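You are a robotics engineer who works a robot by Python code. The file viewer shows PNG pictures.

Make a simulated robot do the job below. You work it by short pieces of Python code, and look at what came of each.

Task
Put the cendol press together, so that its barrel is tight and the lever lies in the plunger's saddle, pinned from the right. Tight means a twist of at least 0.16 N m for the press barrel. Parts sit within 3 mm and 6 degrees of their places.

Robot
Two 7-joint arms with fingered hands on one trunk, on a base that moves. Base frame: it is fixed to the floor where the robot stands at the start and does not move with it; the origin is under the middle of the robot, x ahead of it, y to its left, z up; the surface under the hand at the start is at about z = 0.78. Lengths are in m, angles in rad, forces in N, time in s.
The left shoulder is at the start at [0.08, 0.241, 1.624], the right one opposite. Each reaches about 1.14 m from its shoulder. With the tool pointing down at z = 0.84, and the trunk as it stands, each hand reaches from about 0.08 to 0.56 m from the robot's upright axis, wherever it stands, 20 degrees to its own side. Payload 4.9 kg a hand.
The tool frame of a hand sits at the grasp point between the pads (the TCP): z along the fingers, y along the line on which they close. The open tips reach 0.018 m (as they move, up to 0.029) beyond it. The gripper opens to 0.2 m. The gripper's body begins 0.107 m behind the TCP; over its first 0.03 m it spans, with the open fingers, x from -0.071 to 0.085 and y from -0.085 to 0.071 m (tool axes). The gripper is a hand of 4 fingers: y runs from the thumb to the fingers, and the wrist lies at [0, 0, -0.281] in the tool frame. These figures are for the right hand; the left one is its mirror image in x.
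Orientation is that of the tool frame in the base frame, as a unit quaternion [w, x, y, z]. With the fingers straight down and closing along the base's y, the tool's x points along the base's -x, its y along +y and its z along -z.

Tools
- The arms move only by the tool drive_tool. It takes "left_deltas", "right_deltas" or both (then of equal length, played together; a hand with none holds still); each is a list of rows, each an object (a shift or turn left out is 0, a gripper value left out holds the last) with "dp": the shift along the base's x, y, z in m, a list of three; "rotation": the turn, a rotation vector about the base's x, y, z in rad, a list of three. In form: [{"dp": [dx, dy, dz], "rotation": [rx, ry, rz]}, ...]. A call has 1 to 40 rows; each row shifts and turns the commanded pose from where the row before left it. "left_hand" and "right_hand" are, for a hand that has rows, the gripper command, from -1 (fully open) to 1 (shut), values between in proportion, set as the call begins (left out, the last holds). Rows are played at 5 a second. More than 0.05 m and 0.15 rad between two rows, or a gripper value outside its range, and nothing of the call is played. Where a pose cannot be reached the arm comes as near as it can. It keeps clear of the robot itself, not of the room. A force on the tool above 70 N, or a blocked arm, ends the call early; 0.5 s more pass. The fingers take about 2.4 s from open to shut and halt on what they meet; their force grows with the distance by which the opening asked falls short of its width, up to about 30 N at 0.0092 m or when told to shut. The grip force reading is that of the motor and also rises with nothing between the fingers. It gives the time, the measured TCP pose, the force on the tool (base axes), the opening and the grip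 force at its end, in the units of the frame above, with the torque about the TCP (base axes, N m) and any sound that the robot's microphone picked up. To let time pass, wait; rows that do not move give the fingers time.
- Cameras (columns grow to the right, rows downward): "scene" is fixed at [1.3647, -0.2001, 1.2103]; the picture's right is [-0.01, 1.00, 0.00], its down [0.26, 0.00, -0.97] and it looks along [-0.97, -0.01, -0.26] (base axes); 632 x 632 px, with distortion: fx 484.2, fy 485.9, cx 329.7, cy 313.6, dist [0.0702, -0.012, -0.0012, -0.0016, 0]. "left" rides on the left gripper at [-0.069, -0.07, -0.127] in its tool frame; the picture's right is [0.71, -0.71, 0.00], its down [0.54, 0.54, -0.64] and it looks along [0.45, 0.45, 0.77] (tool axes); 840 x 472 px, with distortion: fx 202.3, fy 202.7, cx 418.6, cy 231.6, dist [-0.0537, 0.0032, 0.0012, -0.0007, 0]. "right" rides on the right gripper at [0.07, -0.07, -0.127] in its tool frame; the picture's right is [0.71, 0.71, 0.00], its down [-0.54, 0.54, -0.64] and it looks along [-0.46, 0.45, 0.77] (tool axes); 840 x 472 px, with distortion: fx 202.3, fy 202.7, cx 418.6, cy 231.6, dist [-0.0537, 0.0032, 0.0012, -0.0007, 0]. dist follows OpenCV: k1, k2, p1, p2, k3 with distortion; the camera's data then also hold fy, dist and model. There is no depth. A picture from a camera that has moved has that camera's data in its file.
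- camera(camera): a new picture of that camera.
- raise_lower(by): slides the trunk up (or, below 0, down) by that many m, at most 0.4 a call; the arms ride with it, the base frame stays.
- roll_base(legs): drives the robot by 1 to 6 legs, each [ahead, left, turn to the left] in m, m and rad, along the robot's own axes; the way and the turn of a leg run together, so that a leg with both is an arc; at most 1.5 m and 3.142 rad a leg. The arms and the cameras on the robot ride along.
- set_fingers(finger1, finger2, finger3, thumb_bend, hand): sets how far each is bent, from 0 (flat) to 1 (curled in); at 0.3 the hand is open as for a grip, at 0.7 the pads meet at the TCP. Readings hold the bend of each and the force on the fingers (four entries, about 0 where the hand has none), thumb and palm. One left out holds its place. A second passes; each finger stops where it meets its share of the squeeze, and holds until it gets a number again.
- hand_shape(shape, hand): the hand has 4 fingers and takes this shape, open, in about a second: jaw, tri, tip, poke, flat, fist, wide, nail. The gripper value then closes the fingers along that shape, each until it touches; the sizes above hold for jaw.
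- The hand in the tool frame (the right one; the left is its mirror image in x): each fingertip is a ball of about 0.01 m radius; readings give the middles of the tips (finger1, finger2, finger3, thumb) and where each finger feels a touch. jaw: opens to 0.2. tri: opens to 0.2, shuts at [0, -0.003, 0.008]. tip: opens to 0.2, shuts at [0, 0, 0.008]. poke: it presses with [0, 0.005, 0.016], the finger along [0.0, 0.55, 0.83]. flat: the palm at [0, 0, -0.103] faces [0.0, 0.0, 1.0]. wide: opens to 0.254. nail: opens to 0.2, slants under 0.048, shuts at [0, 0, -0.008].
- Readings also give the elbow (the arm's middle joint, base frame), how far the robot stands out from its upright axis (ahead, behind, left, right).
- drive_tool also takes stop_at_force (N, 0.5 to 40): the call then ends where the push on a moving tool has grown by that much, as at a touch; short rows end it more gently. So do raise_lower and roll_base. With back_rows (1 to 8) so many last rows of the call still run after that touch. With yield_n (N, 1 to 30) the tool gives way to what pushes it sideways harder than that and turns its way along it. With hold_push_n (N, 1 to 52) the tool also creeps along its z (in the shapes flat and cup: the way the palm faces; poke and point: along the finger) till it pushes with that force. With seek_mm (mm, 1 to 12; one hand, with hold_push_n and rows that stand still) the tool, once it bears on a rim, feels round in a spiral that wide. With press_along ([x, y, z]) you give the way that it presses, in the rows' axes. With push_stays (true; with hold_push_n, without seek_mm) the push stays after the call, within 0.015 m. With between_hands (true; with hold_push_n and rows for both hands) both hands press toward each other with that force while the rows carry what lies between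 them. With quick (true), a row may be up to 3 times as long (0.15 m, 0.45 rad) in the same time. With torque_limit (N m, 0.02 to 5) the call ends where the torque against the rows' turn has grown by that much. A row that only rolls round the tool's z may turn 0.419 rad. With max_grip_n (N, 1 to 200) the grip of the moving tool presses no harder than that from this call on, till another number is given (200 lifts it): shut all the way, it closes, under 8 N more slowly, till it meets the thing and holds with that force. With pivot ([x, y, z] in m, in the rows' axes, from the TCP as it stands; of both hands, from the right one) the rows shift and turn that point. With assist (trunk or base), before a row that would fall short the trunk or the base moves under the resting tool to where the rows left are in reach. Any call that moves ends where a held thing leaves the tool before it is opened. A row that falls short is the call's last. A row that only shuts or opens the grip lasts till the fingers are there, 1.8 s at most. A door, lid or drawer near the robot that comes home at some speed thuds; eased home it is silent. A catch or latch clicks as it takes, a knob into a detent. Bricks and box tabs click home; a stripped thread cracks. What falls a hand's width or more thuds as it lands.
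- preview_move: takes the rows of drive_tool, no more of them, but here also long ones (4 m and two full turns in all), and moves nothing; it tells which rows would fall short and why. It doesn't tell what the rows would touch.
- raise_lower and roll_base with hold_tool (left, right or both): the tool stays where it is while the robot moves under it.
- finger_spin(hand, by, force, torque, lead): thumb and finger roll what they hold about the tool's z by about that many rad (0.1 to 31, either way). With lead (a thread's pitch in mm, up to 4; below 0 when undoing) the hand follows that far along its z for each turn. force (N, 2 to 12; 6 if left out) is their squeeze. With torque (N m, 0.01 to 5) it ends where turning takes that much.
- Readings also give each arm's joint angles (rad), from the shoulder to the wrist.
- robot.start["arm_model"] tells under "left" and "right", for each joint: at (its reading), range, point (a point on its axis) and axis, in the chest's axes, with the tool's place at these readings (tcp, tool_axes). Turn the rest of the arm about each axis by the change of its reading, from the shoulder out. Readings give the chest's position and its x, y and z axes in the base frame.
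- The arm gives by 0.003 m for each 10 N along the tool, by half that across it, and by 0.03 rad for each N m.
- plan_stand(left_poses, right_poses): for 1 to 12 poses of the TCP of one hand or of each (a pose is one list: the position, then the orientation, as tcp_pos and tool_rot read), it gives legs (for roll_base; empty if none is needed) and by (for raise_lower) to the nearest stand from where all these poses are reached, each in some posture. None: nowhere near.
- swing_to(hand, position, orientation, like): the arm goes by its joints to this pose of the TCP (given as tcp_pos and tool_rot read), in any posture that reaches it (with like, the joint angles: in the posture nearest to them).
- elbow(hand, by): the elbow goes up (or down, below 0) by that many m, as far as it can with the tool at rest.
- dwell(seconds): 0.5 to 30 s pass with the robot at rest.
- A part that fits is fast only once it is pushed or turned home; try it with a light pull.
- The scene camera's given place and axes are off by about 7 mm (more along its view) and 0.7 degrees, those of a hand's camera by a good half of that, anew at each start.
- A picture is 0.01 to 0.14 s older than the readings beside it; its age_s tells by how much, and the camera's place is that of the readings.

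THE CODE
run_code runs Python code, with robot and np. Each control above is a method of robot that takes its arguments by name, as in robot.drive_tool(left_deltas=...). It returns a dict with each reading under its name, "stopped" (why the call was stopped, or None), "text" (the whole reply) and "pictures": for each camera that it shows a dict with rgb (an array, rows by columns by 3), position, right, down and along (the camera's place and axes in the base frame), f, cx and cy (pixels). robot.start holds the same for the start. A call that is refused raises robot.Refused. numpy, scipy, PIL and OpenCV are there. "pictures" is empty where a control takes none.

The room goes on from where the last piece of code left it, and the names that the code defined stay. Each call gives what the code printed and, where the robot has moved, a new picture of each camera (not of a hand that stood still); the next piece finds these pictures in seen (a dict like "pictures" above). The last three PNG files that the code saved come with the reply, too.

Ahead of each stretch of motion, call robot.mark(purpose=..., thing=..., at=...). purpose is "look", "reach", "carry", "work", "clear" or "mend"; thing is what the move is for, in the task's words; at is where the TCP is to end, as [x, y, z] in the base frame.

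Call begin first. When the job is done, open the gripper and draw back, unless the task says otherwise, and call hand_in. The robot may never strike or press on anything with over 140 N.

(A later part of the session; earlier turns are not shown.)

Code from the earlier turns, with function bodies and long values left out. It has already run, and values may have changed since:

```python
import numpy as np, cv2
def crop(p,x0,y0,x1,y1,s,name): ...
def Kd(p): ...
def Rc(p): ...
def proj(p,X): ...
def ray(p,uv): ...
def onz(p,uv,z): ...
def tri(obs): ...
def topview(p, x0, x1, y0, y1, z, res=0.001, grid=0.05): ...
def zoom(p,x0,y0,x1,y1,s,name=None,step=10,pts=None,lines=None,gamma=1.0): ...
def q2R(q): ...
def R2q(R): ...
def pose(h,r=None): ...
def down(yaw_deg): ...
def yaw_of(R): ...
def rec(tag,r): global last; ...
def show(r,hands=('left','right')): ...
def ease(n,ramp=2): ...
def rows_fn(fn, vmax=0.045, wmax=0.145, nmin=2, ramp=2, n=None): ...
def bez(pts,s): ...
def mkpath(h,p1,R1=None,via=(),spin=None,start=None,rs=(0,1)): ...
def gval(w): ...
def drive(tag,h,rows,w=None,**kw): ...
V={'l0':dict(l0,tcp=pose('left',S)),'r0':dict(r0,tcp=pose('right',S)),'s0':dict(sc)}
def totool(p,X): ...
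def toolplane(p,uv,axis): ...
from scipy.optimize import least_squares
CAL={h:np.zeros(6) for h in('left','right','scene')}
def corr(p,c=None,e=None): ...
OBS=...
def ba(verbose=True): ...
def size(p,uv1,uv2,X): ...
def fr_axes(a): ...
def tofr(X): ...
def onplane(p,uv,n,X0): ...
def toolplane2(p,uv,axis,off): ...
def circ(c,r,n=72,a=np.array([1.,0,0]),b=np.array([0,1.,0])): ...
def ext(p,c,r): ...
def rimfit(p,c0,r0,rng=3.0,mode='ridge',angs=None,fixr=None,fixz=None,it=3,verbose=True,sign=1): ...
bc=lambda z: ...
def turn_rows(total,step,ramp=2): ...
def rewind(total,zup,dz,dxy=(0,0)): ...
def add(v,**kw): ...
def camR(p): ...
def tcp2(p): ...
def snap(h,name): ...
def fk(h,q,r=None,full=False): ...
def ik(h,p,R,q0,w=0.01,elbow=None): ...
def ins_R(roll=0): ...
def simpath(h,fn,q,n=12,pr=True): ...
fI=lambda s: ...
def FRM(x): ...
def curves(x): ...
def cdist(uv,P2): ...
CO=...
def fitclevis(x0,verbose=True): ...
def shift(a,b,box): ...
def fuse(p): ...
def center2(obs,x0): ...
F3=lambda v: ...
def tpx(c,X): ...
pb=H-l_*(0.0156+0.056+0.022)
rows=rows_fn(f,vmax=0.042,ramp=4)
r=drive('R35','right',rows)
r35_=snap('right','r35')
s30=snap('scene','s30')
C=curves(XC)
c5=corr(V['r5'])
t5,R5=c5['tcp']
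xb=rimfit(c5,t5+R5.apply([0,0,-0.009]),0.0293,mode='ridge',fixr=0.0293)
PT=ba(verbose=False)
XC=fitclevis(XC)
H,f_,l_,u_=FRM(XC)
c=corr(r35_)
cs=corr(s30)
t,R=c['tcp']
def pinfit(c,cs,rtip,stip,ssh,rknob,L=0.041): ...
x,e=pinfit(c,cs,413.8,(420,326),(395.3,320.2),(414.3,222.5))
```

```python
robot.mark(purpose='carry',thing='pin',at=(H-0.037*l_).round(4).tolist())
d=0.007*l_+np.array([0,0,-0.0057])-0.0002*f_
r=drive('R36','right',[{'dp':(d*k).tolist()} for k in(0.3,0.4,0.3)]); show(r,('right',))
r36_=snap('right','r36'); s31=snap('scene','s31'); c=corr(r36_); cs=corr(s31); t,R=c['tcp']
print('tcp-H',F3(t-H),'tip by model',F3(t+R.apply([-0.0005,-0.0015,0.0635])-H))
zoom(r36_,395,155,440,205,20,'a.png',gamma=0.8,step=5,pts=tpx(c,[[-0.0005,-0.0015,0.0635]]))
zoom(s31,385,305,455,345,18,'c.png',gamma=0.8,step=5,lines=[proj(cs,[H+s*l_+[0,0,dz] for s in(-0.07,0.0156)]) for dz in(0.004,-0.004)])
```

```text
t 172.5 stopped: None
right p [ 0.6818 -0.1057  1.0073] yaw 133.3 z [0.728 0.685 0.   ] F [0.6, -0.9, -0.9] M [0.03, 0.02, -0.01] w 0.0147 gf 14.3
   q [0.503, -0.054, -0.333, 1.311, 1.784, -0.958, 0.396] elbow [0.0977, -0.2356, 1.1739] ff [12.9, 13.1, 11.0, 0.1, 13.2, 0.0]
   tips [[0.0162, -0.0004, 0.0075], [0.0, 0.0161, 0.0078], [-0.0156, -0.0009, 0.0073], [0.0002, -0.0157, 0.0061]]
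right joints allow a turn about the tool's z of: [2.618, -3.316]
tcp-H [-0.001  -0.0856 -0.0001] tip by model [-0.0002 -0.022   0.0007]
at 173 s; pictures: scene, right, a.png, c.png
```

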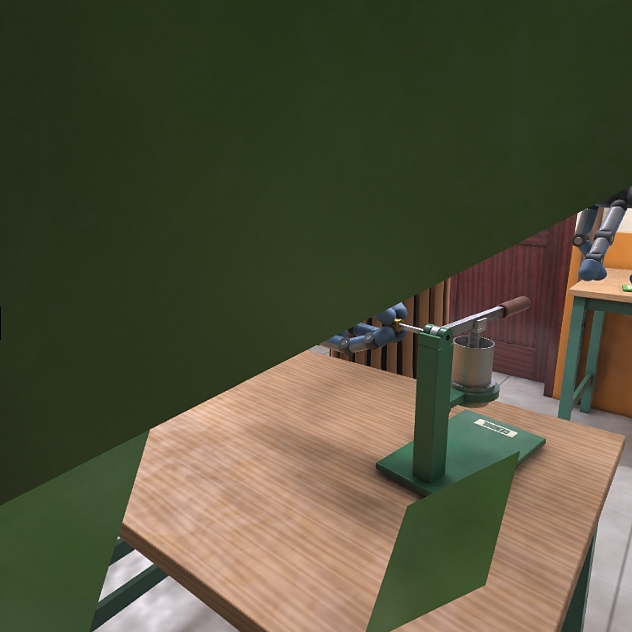

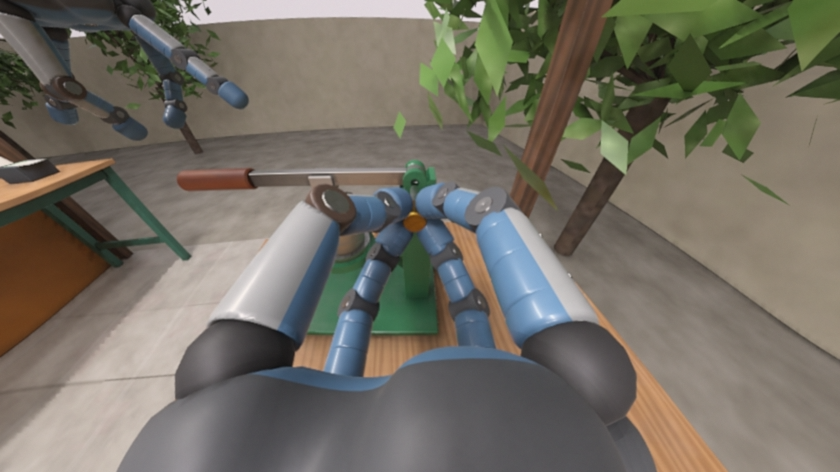

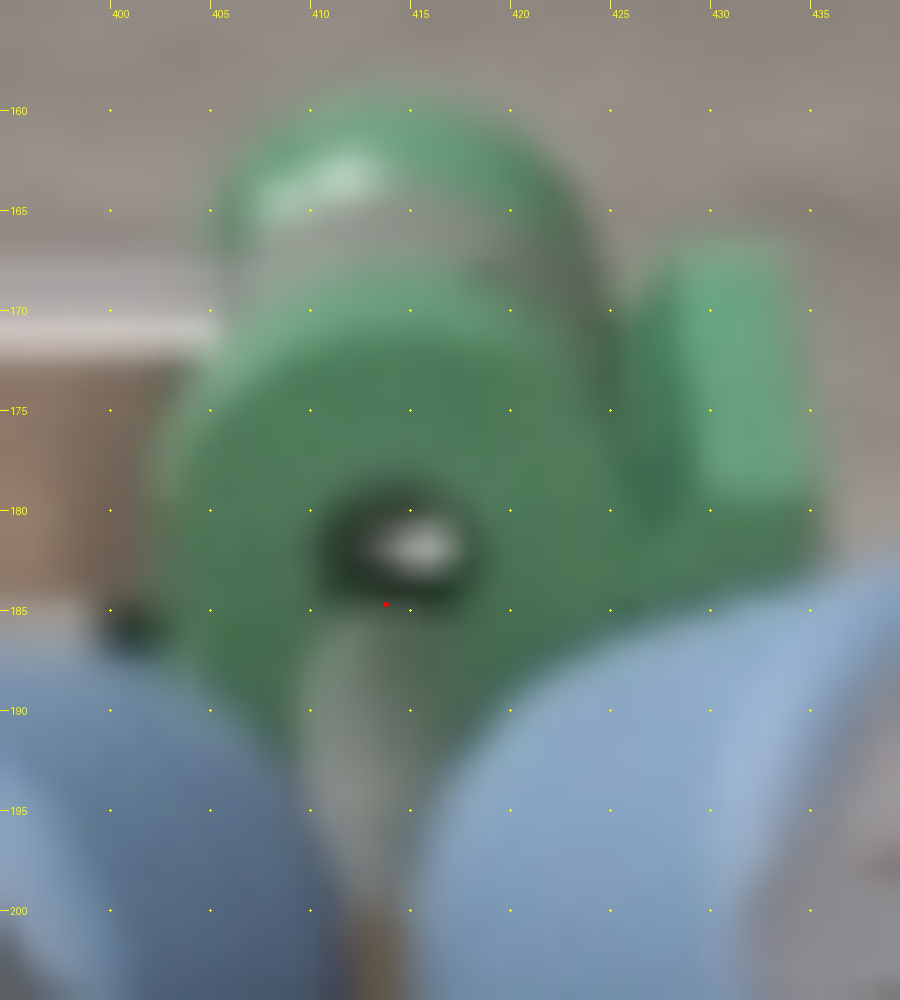

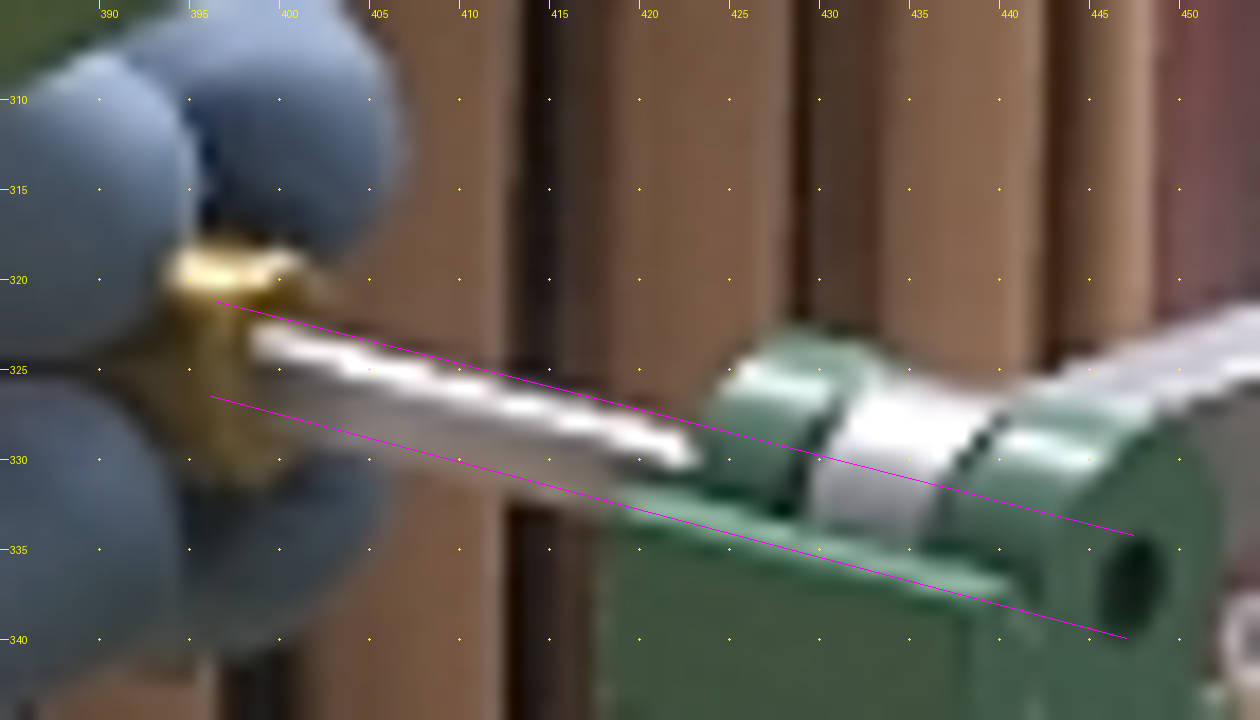

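```python
robot.mark(purpose='work',thing='pin',at=(H-0.0366*l_).round(4).tolist())
rows=[{'dp':(0.002*l_-0.00025*f_+[0,0,0.00015]).tolist()}]*2+[{'dp':(0.002*l_).tolist()}]*24
r=drive('R37','right',rows,stop_at_force=4); show(r,('right',)); print(r.get('right_touch'))
r37_=snap('right','r37'); s32=snap('scene','s32'); c=corr(r37_); cs=corr(s32); t,R=c['tcp']
print('tcp-H',F3(t-H),'F',F3(np.array(r['right_contact_force'])))
zoom(r37_,375,150,455,240,11,'a.png',gamma=0.8)
zoom(s32,395,300,495,355,13,'c.png',gamma=0.8)
```

```text
t 178.3 stopped: stopped in row 26 (right hand): the force on the tool changed by as much as was asked; the commanded pose now lies on the row's line, as far along as the tool got
right p [ 0.717  -0.0716  1.0082] yaw 133.3 z [0.728 0.685 0.   ] F [-0.4, -0.4, -0.3] M [-0.01, 0.03, 0.01] w 0.0156 gf 13.9
   q [0.436, 0.023, -0.393, 1.234, 1.876, -0.85, 0.351] elbow [0.131, -0.2469, 1.1797] ff [14.2, 12.9, 11.9, 0.0, 13.6, 0.0]
   tips [[0.0162, -0.0004, 0.0075], [0.0, 0.0161, 0.0078], [-0.0156, -0.0009, 0.0073], [0.0002, -0.0157, 0.0061]]
right joints allow a turn about the tool's z of: [2.618, -3.316]
stopped in row 26 (right hand): the force on the tool changed by as much as was asked; the commanded pose now lies on the row's line, as far along as the tool got
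[[0.0094, -0.0005, 0.0083], [-0.0003, 0.009, 0.0076], [-0.0092, -0.0014, 0.0081], [-0.0002, -0.0085, 0.0064]]
tcp-H [-0.0014 -0.0369  0.0002] F [-0.0122 -0.5656 -0.3   ]
at 178 s; pictures: scene, right, a.png, c.png
```

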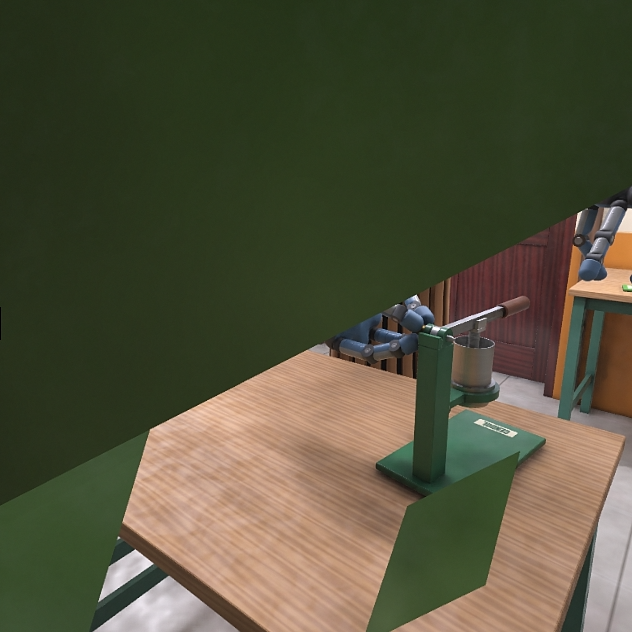

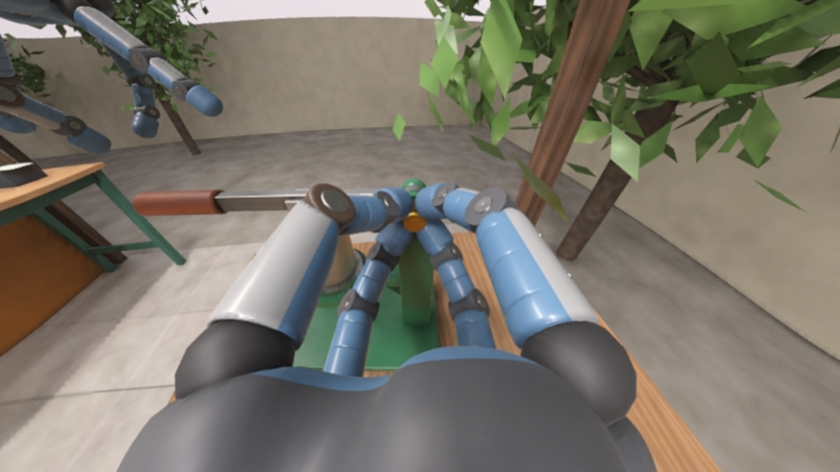

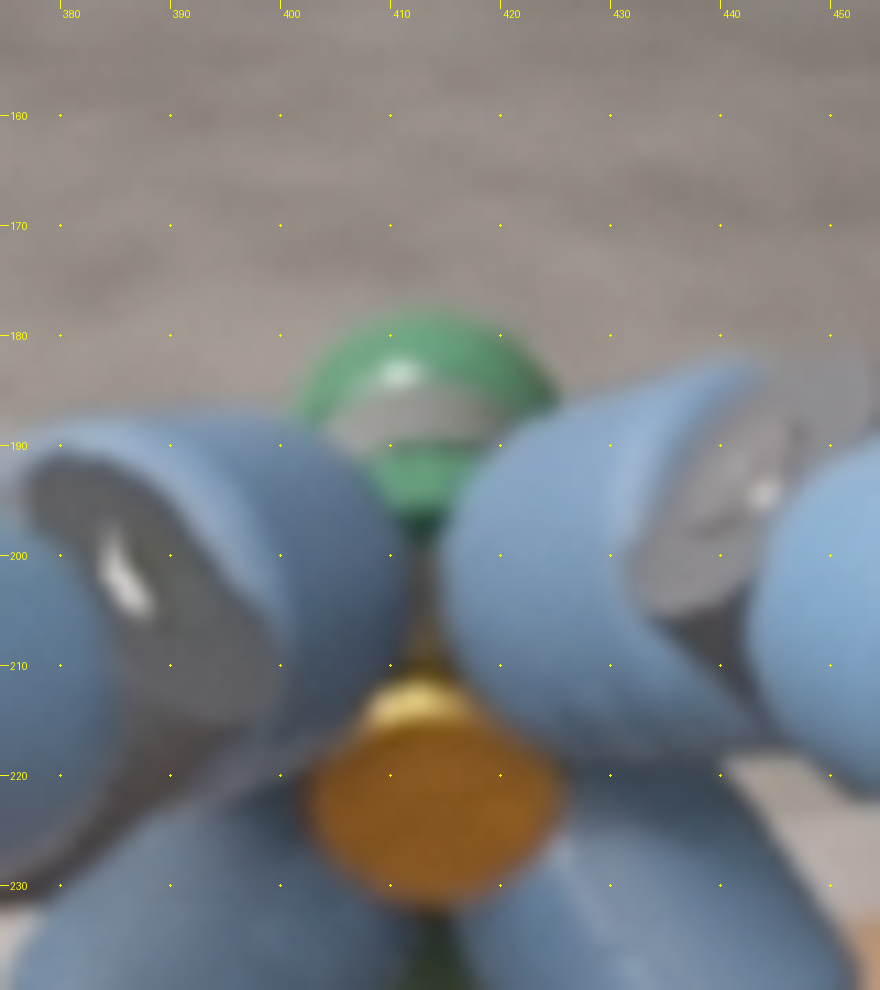

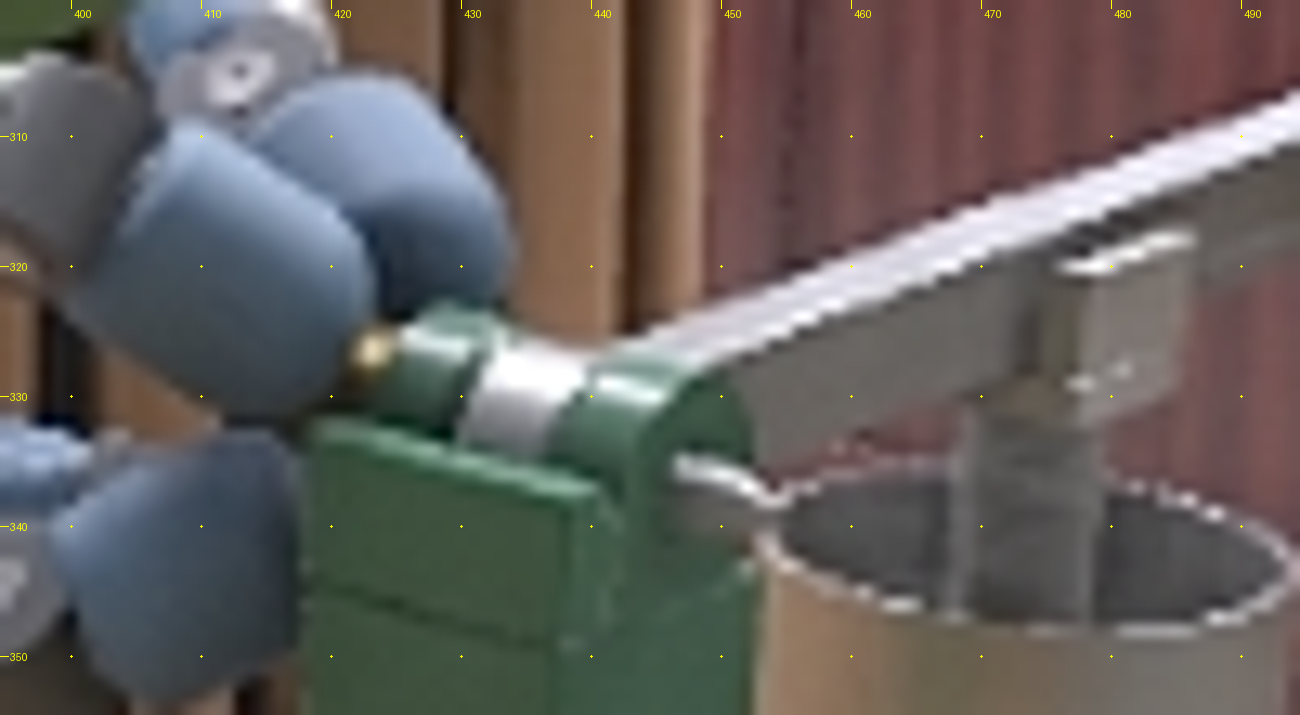

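```python
r=drive('R38','right',[{}]*8,hold_push_n=6); show(r,('right',)); print(r.get('right_touch'),r.get('right_mean force'))
r38_=snap('right','r38'); s33=snap('scene','s33'); c=corr(r38_); t,R=c['tcp']
print('tcp-H',F3(t-H),'F',F3(np.array(r['right_contact_force'])))
print('post shift vs start',shift('s0','s33',(410,360,446,490)),'pin tip shift',shift('s32','s33',(444,331,456,344)))
zoom(s33,395,300,495,355,13,'c.png',gamma=0.8)
```

```text
t 180.4 stopped: None
right p [ 0.7173 -0.0713  1.0081] yaw 133.3 z [0.728 0.685 0.   ] F [-6.0, -5.0, 0.7] M [-0.01, 0.0, 0.01] w 0.0157 gf 14.1
   q [0.433, 0.024, -0.394, 1.229, 1.881, -0.846, 0.347] elbow [0.131, -0.2487, 1.1794] ff [14.9, 13.2, 12.6, 0.0, 14.3, 0.0]
   tips [[0.0162, -0.0004, 0.0075], [0.0, 0.0161, 0.0078], [-0.0156, -0.0009, 0.0073], [0.0002, -0.0157, 0.0061]]
right joints allow a turn about the tool's z of: [2.618, -3.316]
[[0.0096, -0.0003, 0.0081], [-0.0006, 0.0092, 0.0075], [-0.009, -0.0013, 0.0064], [-0.0004, -0.0098, 0.007]] [-4.16, -3.22, 0.15]
tcp-H [-0.0014 -0.0365  0.0002] F [ 0.5398 -7.7916  0.7   ]
post shift vs start (array([0.08, 0.31], dtype=float32), 0.977) pin tip shift (array([ 0.  , -0.11], dtype=float32), 0.995)
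at 180 s; pictures: scene, c.png
```

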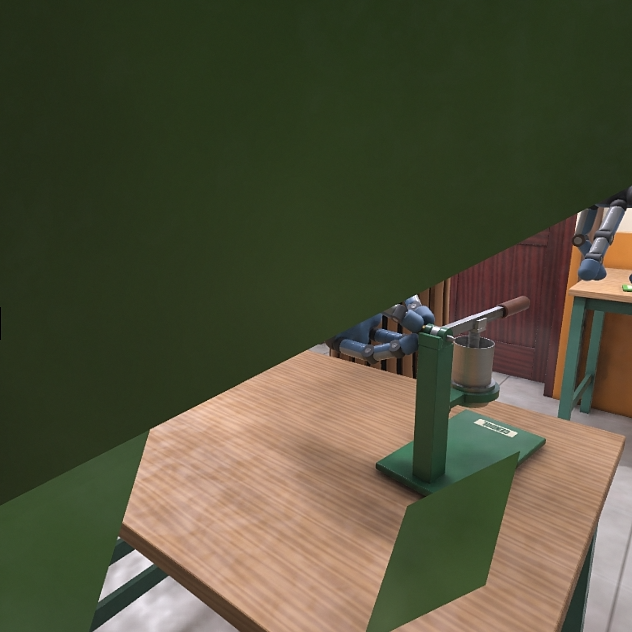

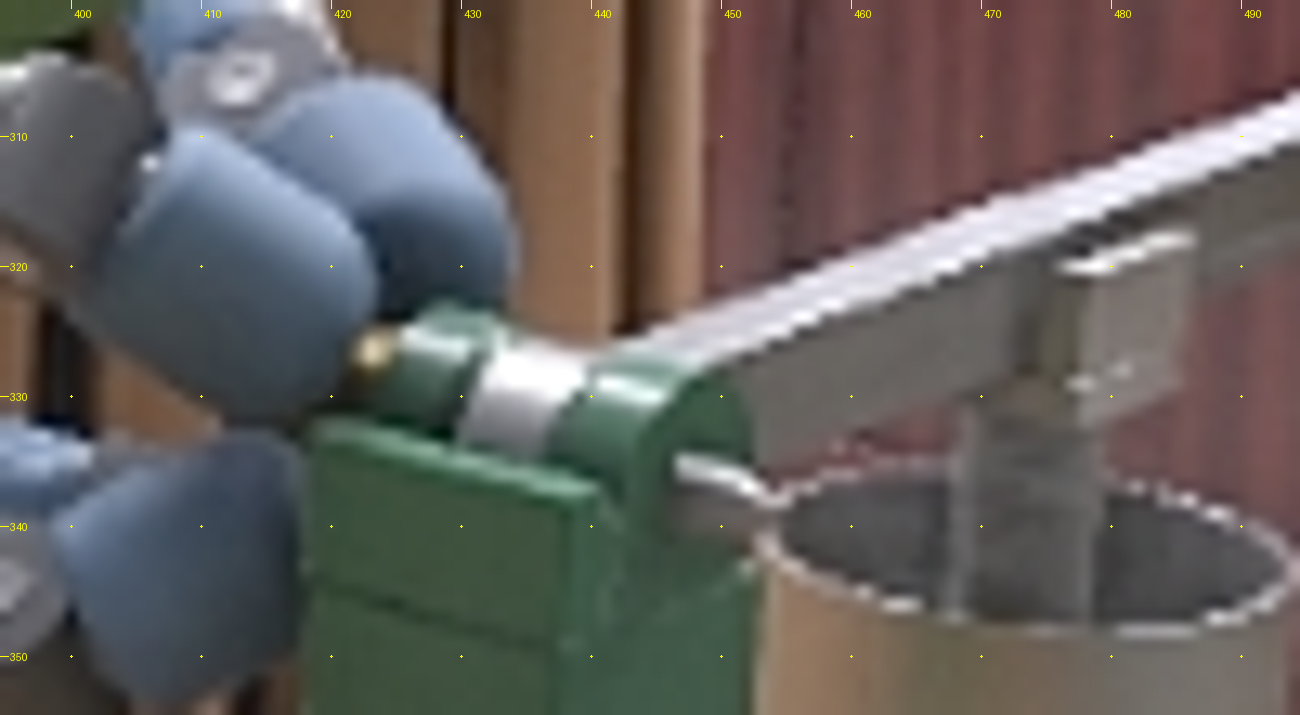

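```python
END=H-0.20*l_+np.array([0,0,0.03])
robot.mark(purpose='clear',thing='pin',at=END.round(4).tolist())
rows=[{'dp':(-0.0008*l_).tolist()},{},{},{}]+[{'dp':(-s*l_).tolist()} for s in(0.004,0.009,0.012,0.010,0.005)]
r=drive('R39','right',rows,w=0.06); show(r,('right',))
r39_=snap('right','r39'); s34=snap('scene','s34'); c=corr(r39_); cs=corr(s34); t,R=c['tcp']
kn=lambda cam:[proj(cam,circ(H-(0.0157+s)*l_,0.009,40,f_,u_)) for s in(0,0.02)]
zoom(r39_,385,160,445,225,15,'a.png',gamma=0.8,lines=kn(c))
zoom(s34,400,295,540,360,10,'c.png',gamma=0.8,lines=kn(cs))
zoom(r39_,160,150,450,340,4.5,'b.png',gamma=0.8,step=20)
```

```text
t 183.8 stopped: None
right p [ 0.6897 -0.0961  1.0077] yaw 133.3 z [ 0.729  0.685 -0.002] F [0.4, 0.1, 0.2] M [-0.03, -0.01, 0.01] w 0.0616 gf 0.1
   q [0.48, -0.038, -0.34, 1.295, 1.803, -0.93, 0.387] elbow [0.1037, -0.2401, 1.1762] ff [0.1, 0.0, 0.0, 0.0, 0.0, 0.1]
   tips [[0.0389, -0.0004, 0.0084], [0.0, 0.04, 0.0079], [-0.0394, 0.0007, 0.0075], [0.0007, -0.0401, 0.0079]]
right joints allow a turn about the tool's z of: [2.618, -3.316]
at 184 s; pictures: scene, right, a.png, c.png, b.png
```

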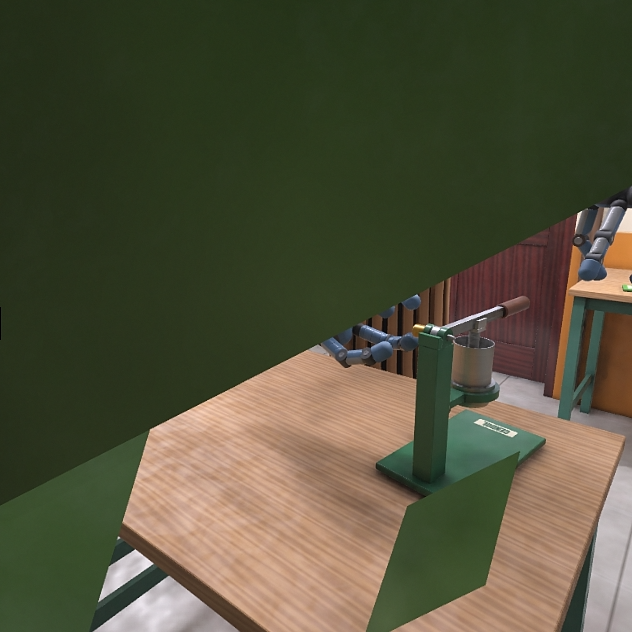

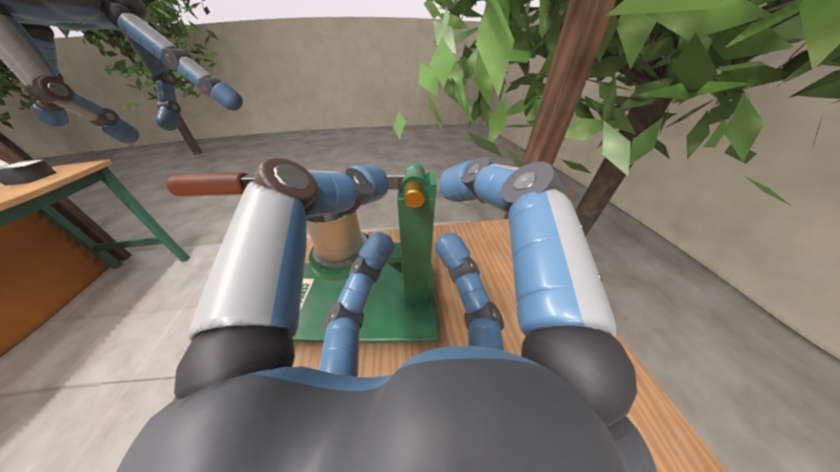

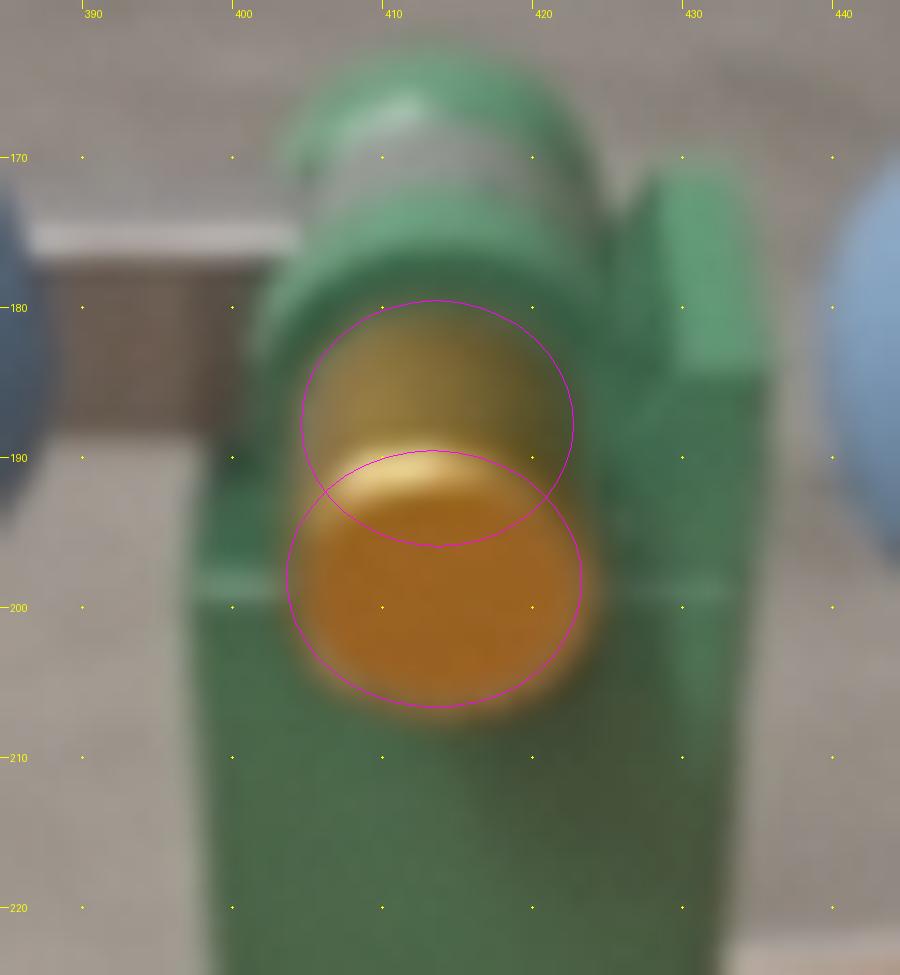

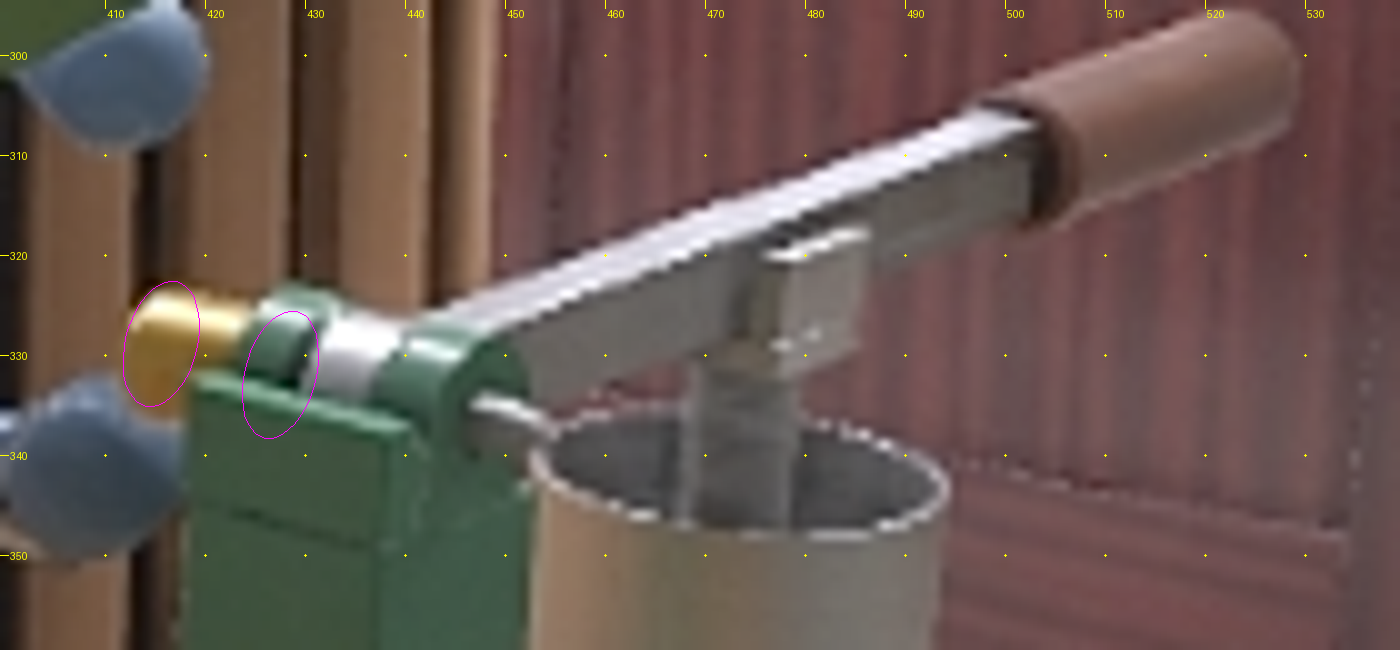

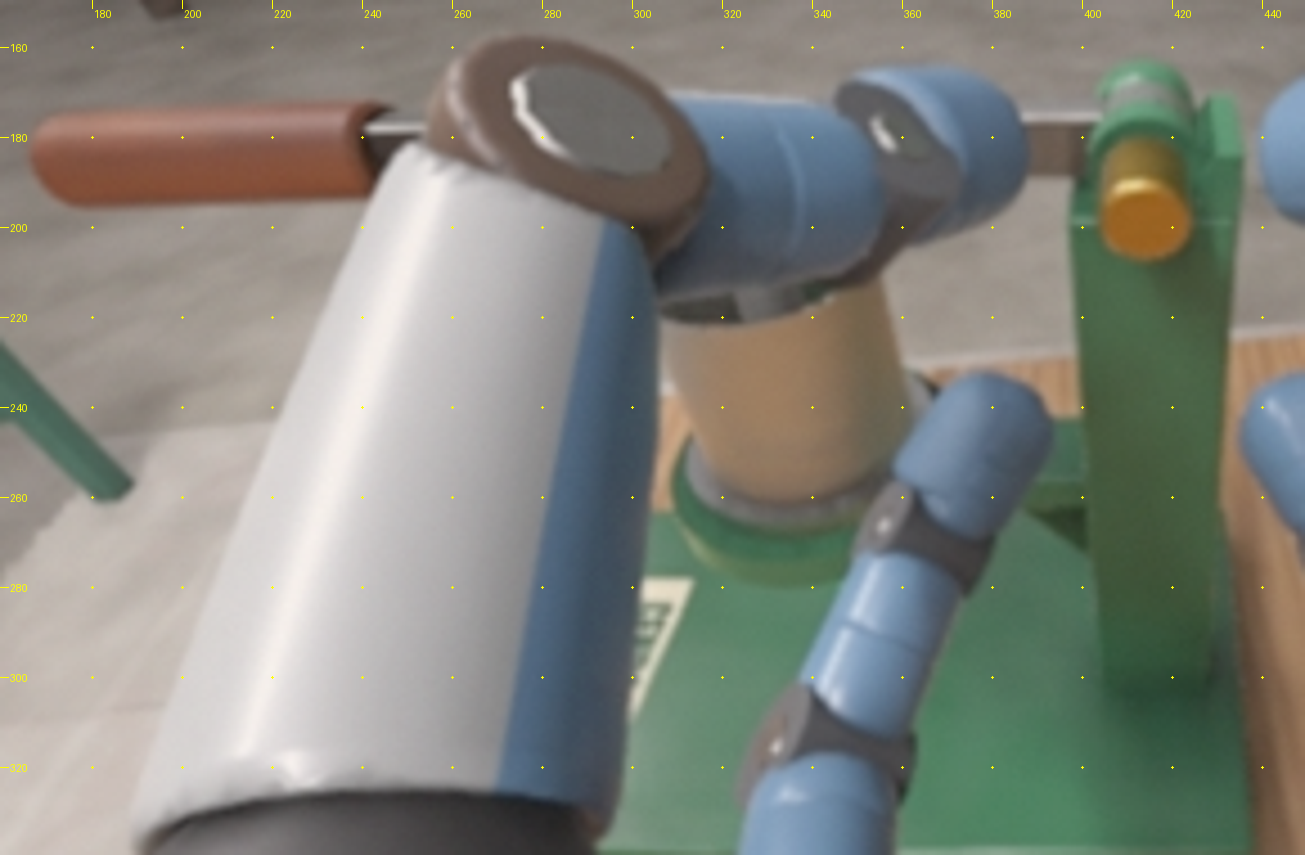

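```python
print(pose('right'), END)
rows=rows_fn(mkpath('right',END),vmax=0.03)
print(len(rows))
p=robot.preview_move(right_deltas=rows)
print(p['text'])
```

```text
(array([ 0.6897, -0.0961,  1.0077]), Rotation.from_matrix(array([[ 0.48393468,  0.48444942,  0.72877705],
                            [-0.51275501, -0.5178834 ,  0.68474746],
                            [ 0.70914704, -0.70505713, -0.00221787]]))) [ 0.59870287 -0.18333831  1.03777322]
7
every row is in reach
right fingertips at the last pose, as now bent (base frame): [[0.623, -0.199, 1.066], [0.623, -0.199, 1.01], [0.584, -0.158, 1.01], [0.584, -0.158, 1.066]]
at 184 s; pictures: scene
```

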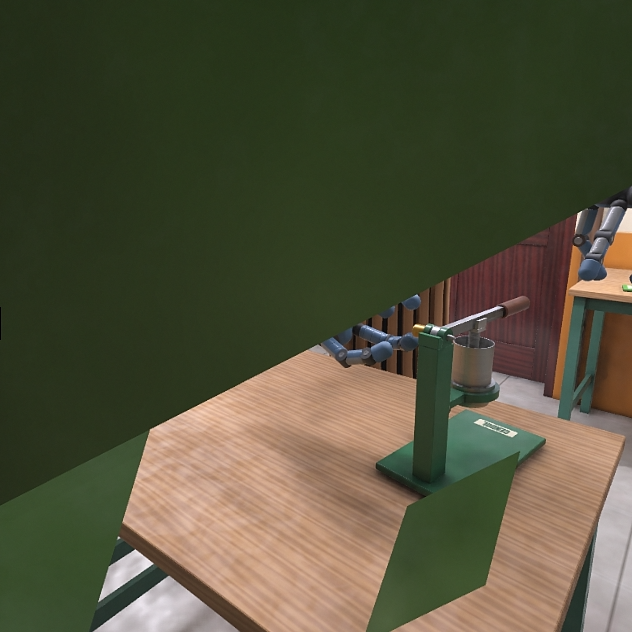

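```python
robot.mark(purpose='clear',thing='pin',at=[float(x) for x in END])
r=drive('R40','right',rows,w=0.10)
print(r['stopped']); print(r['text'][:900])
```

```text
None
time_s: 185.5
left_tcp_pos: [0.5511, 0.3004, 1.06]
left_tool_rot: [0.0, 0.394, 0.919, -0.001]
left_contact_force: [0.0, -0.1, -0.5]
left_moment: [-0.03, 0.01, 0.02]
left_grip_width: 0.0337
left_grasp_force: 0.0
left_shape: tip
left_bend: [0.0, 0.63, 0.0, 0.63]
left_finger forces: [0.0, 0.0, 0.0, 0.0, 0.0, 0.1]
left_fingertips: [[-0.1469, 0.0001, -0.0132], [-0.0003, 0.027, 0.0079], [0.1449, -0.0001, -0.0137], [0.0002, -0.0269, 0.0086]]
left_joint angles: [1.26, 0.316, -1.337, 1.96, 0.342, -2.011, 0.979]
left_elbow: [0.1652, 0.3689, 1.2]
right_tcp_pos: [0.597, -0.1837, 1.0369]
right_tool_rot: [-0.491, 0.708, -0.01, 0.508]
right_contact_force: [0.6, 0.0, -0.2]
right_moment: [0.0, 0.04, -0.01]
right_grip_width: 0.0998
right_grasp_force: 0.1
right_shape: jaw
right_bend: [0.5, 0.5, 0.5, 0.5]
right_finger forces: [0.0, 0.0, 0.1, 0.1, 0.0, 0.0]
right_fingertips: [[0.0596, 0.0003, 0.0079], [-0.00
at 185 s; pictures: scene, right
```

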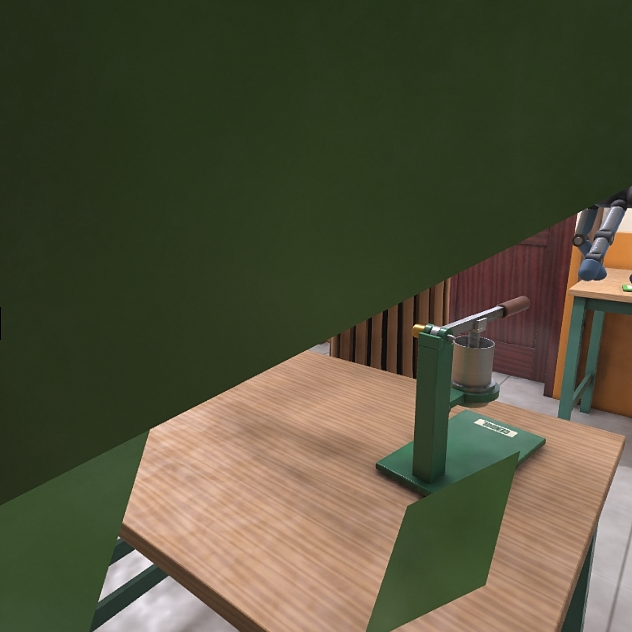

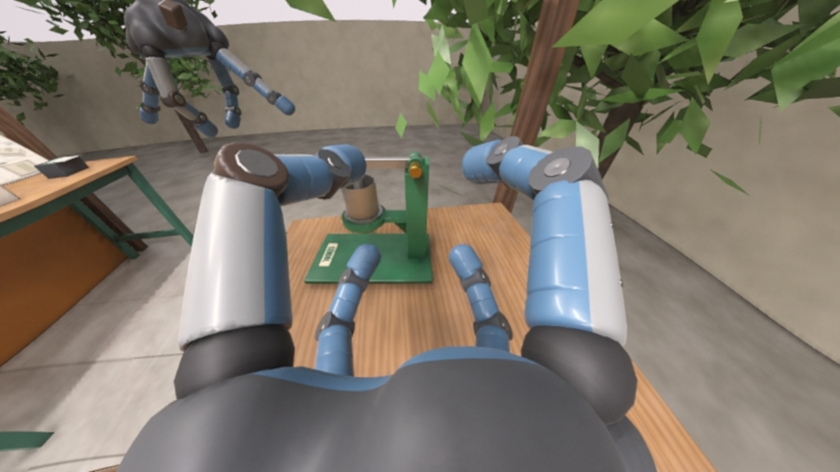

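```python
from PIL import Image
s=robot.camera(camera='scene')['pictures']['scene']['rgb']
Image.fromarray(s).crop((390,280,550,430)).resize((960,900),Image.BICUBIC).save('a.png')
l=robot.camera(camera='left')['pictures']['left']['rgb']
Image.fromarray(l).resize((1680,944),Image.BICUBIC).save('b.png')
```

```text
at 185 s; pictures: a.png, b.png
```

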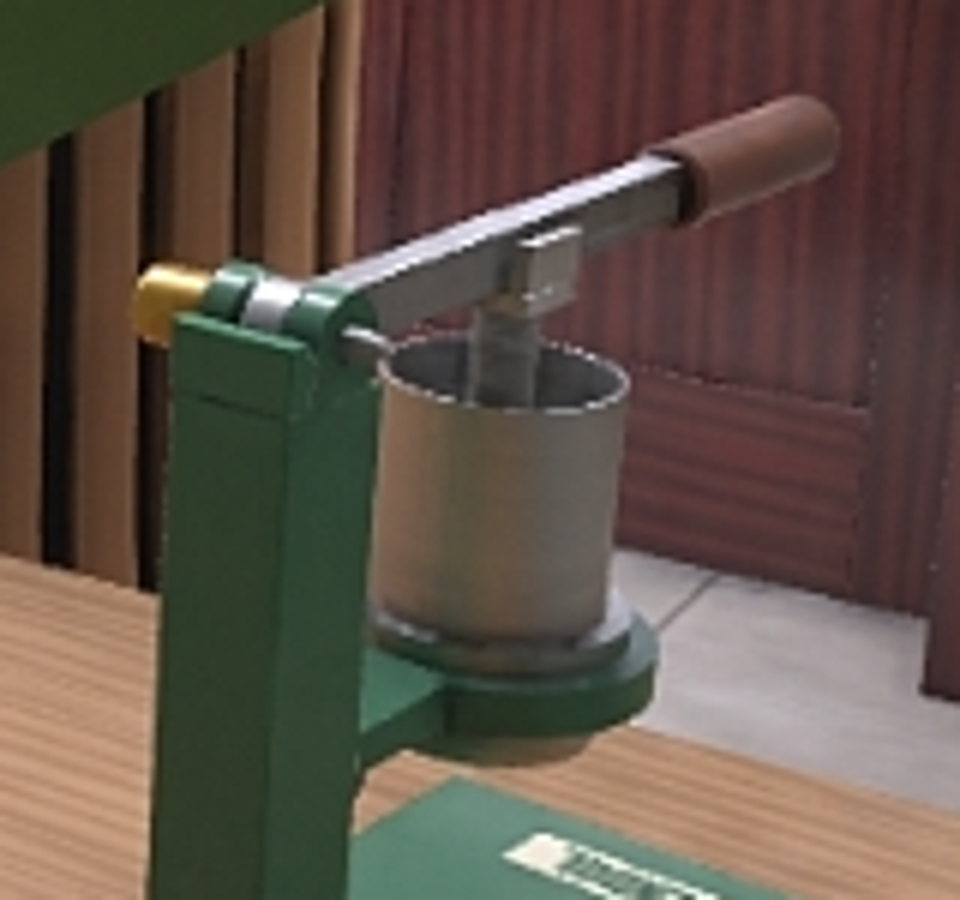

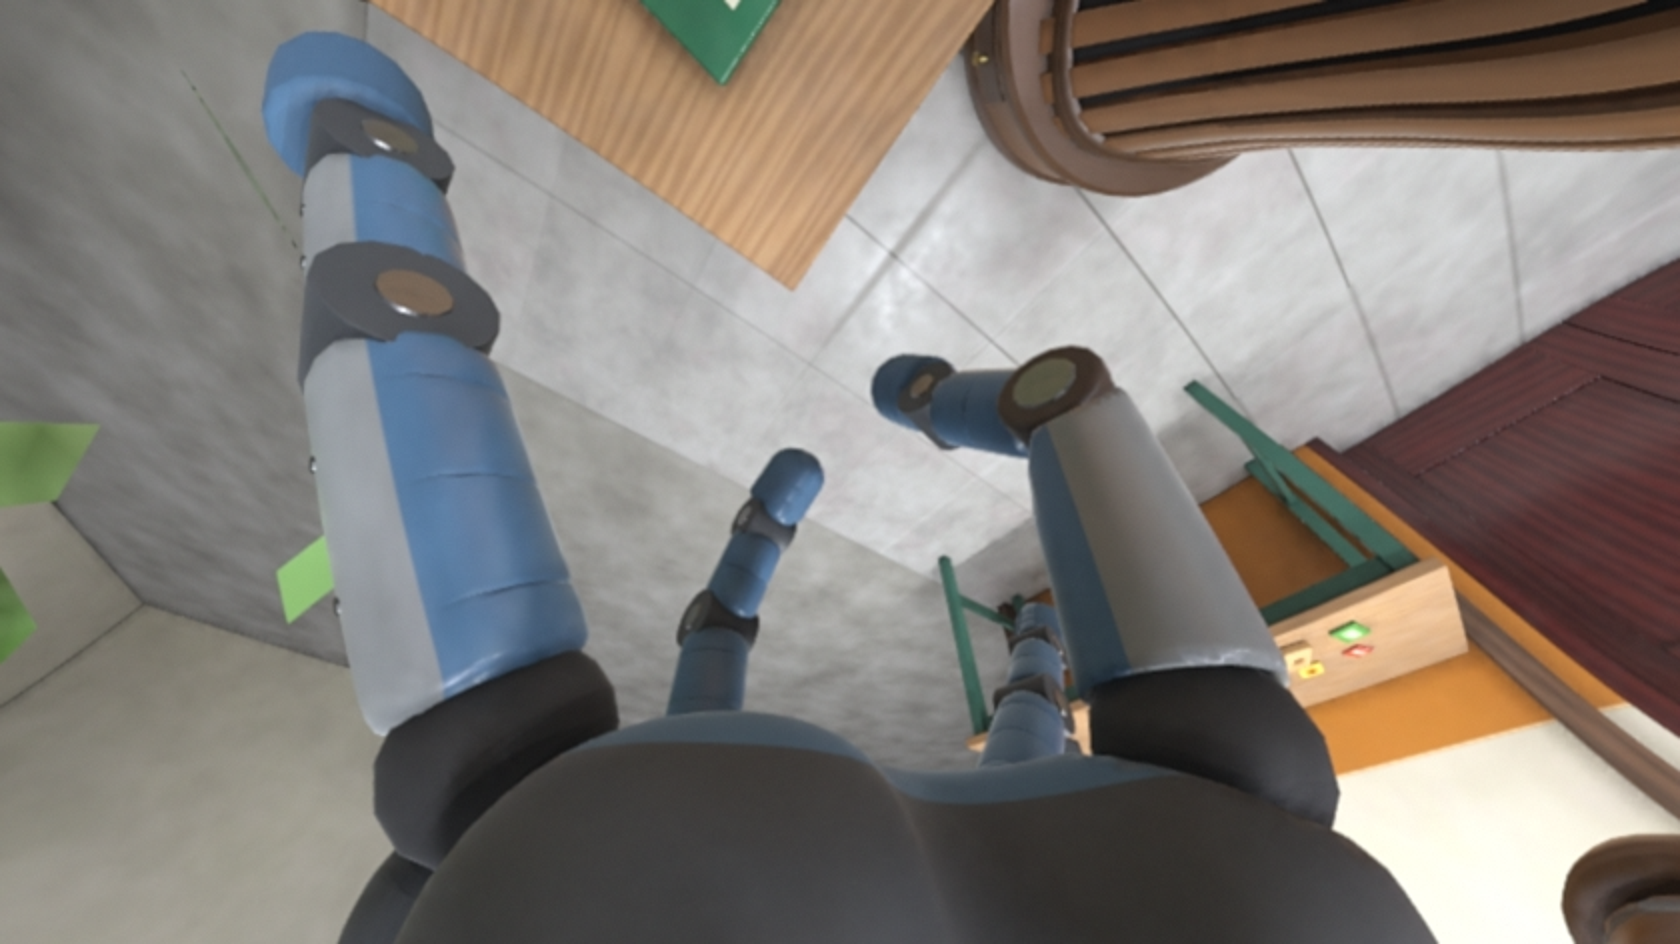

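Request:
hand_in()

```text
Handed in.
```

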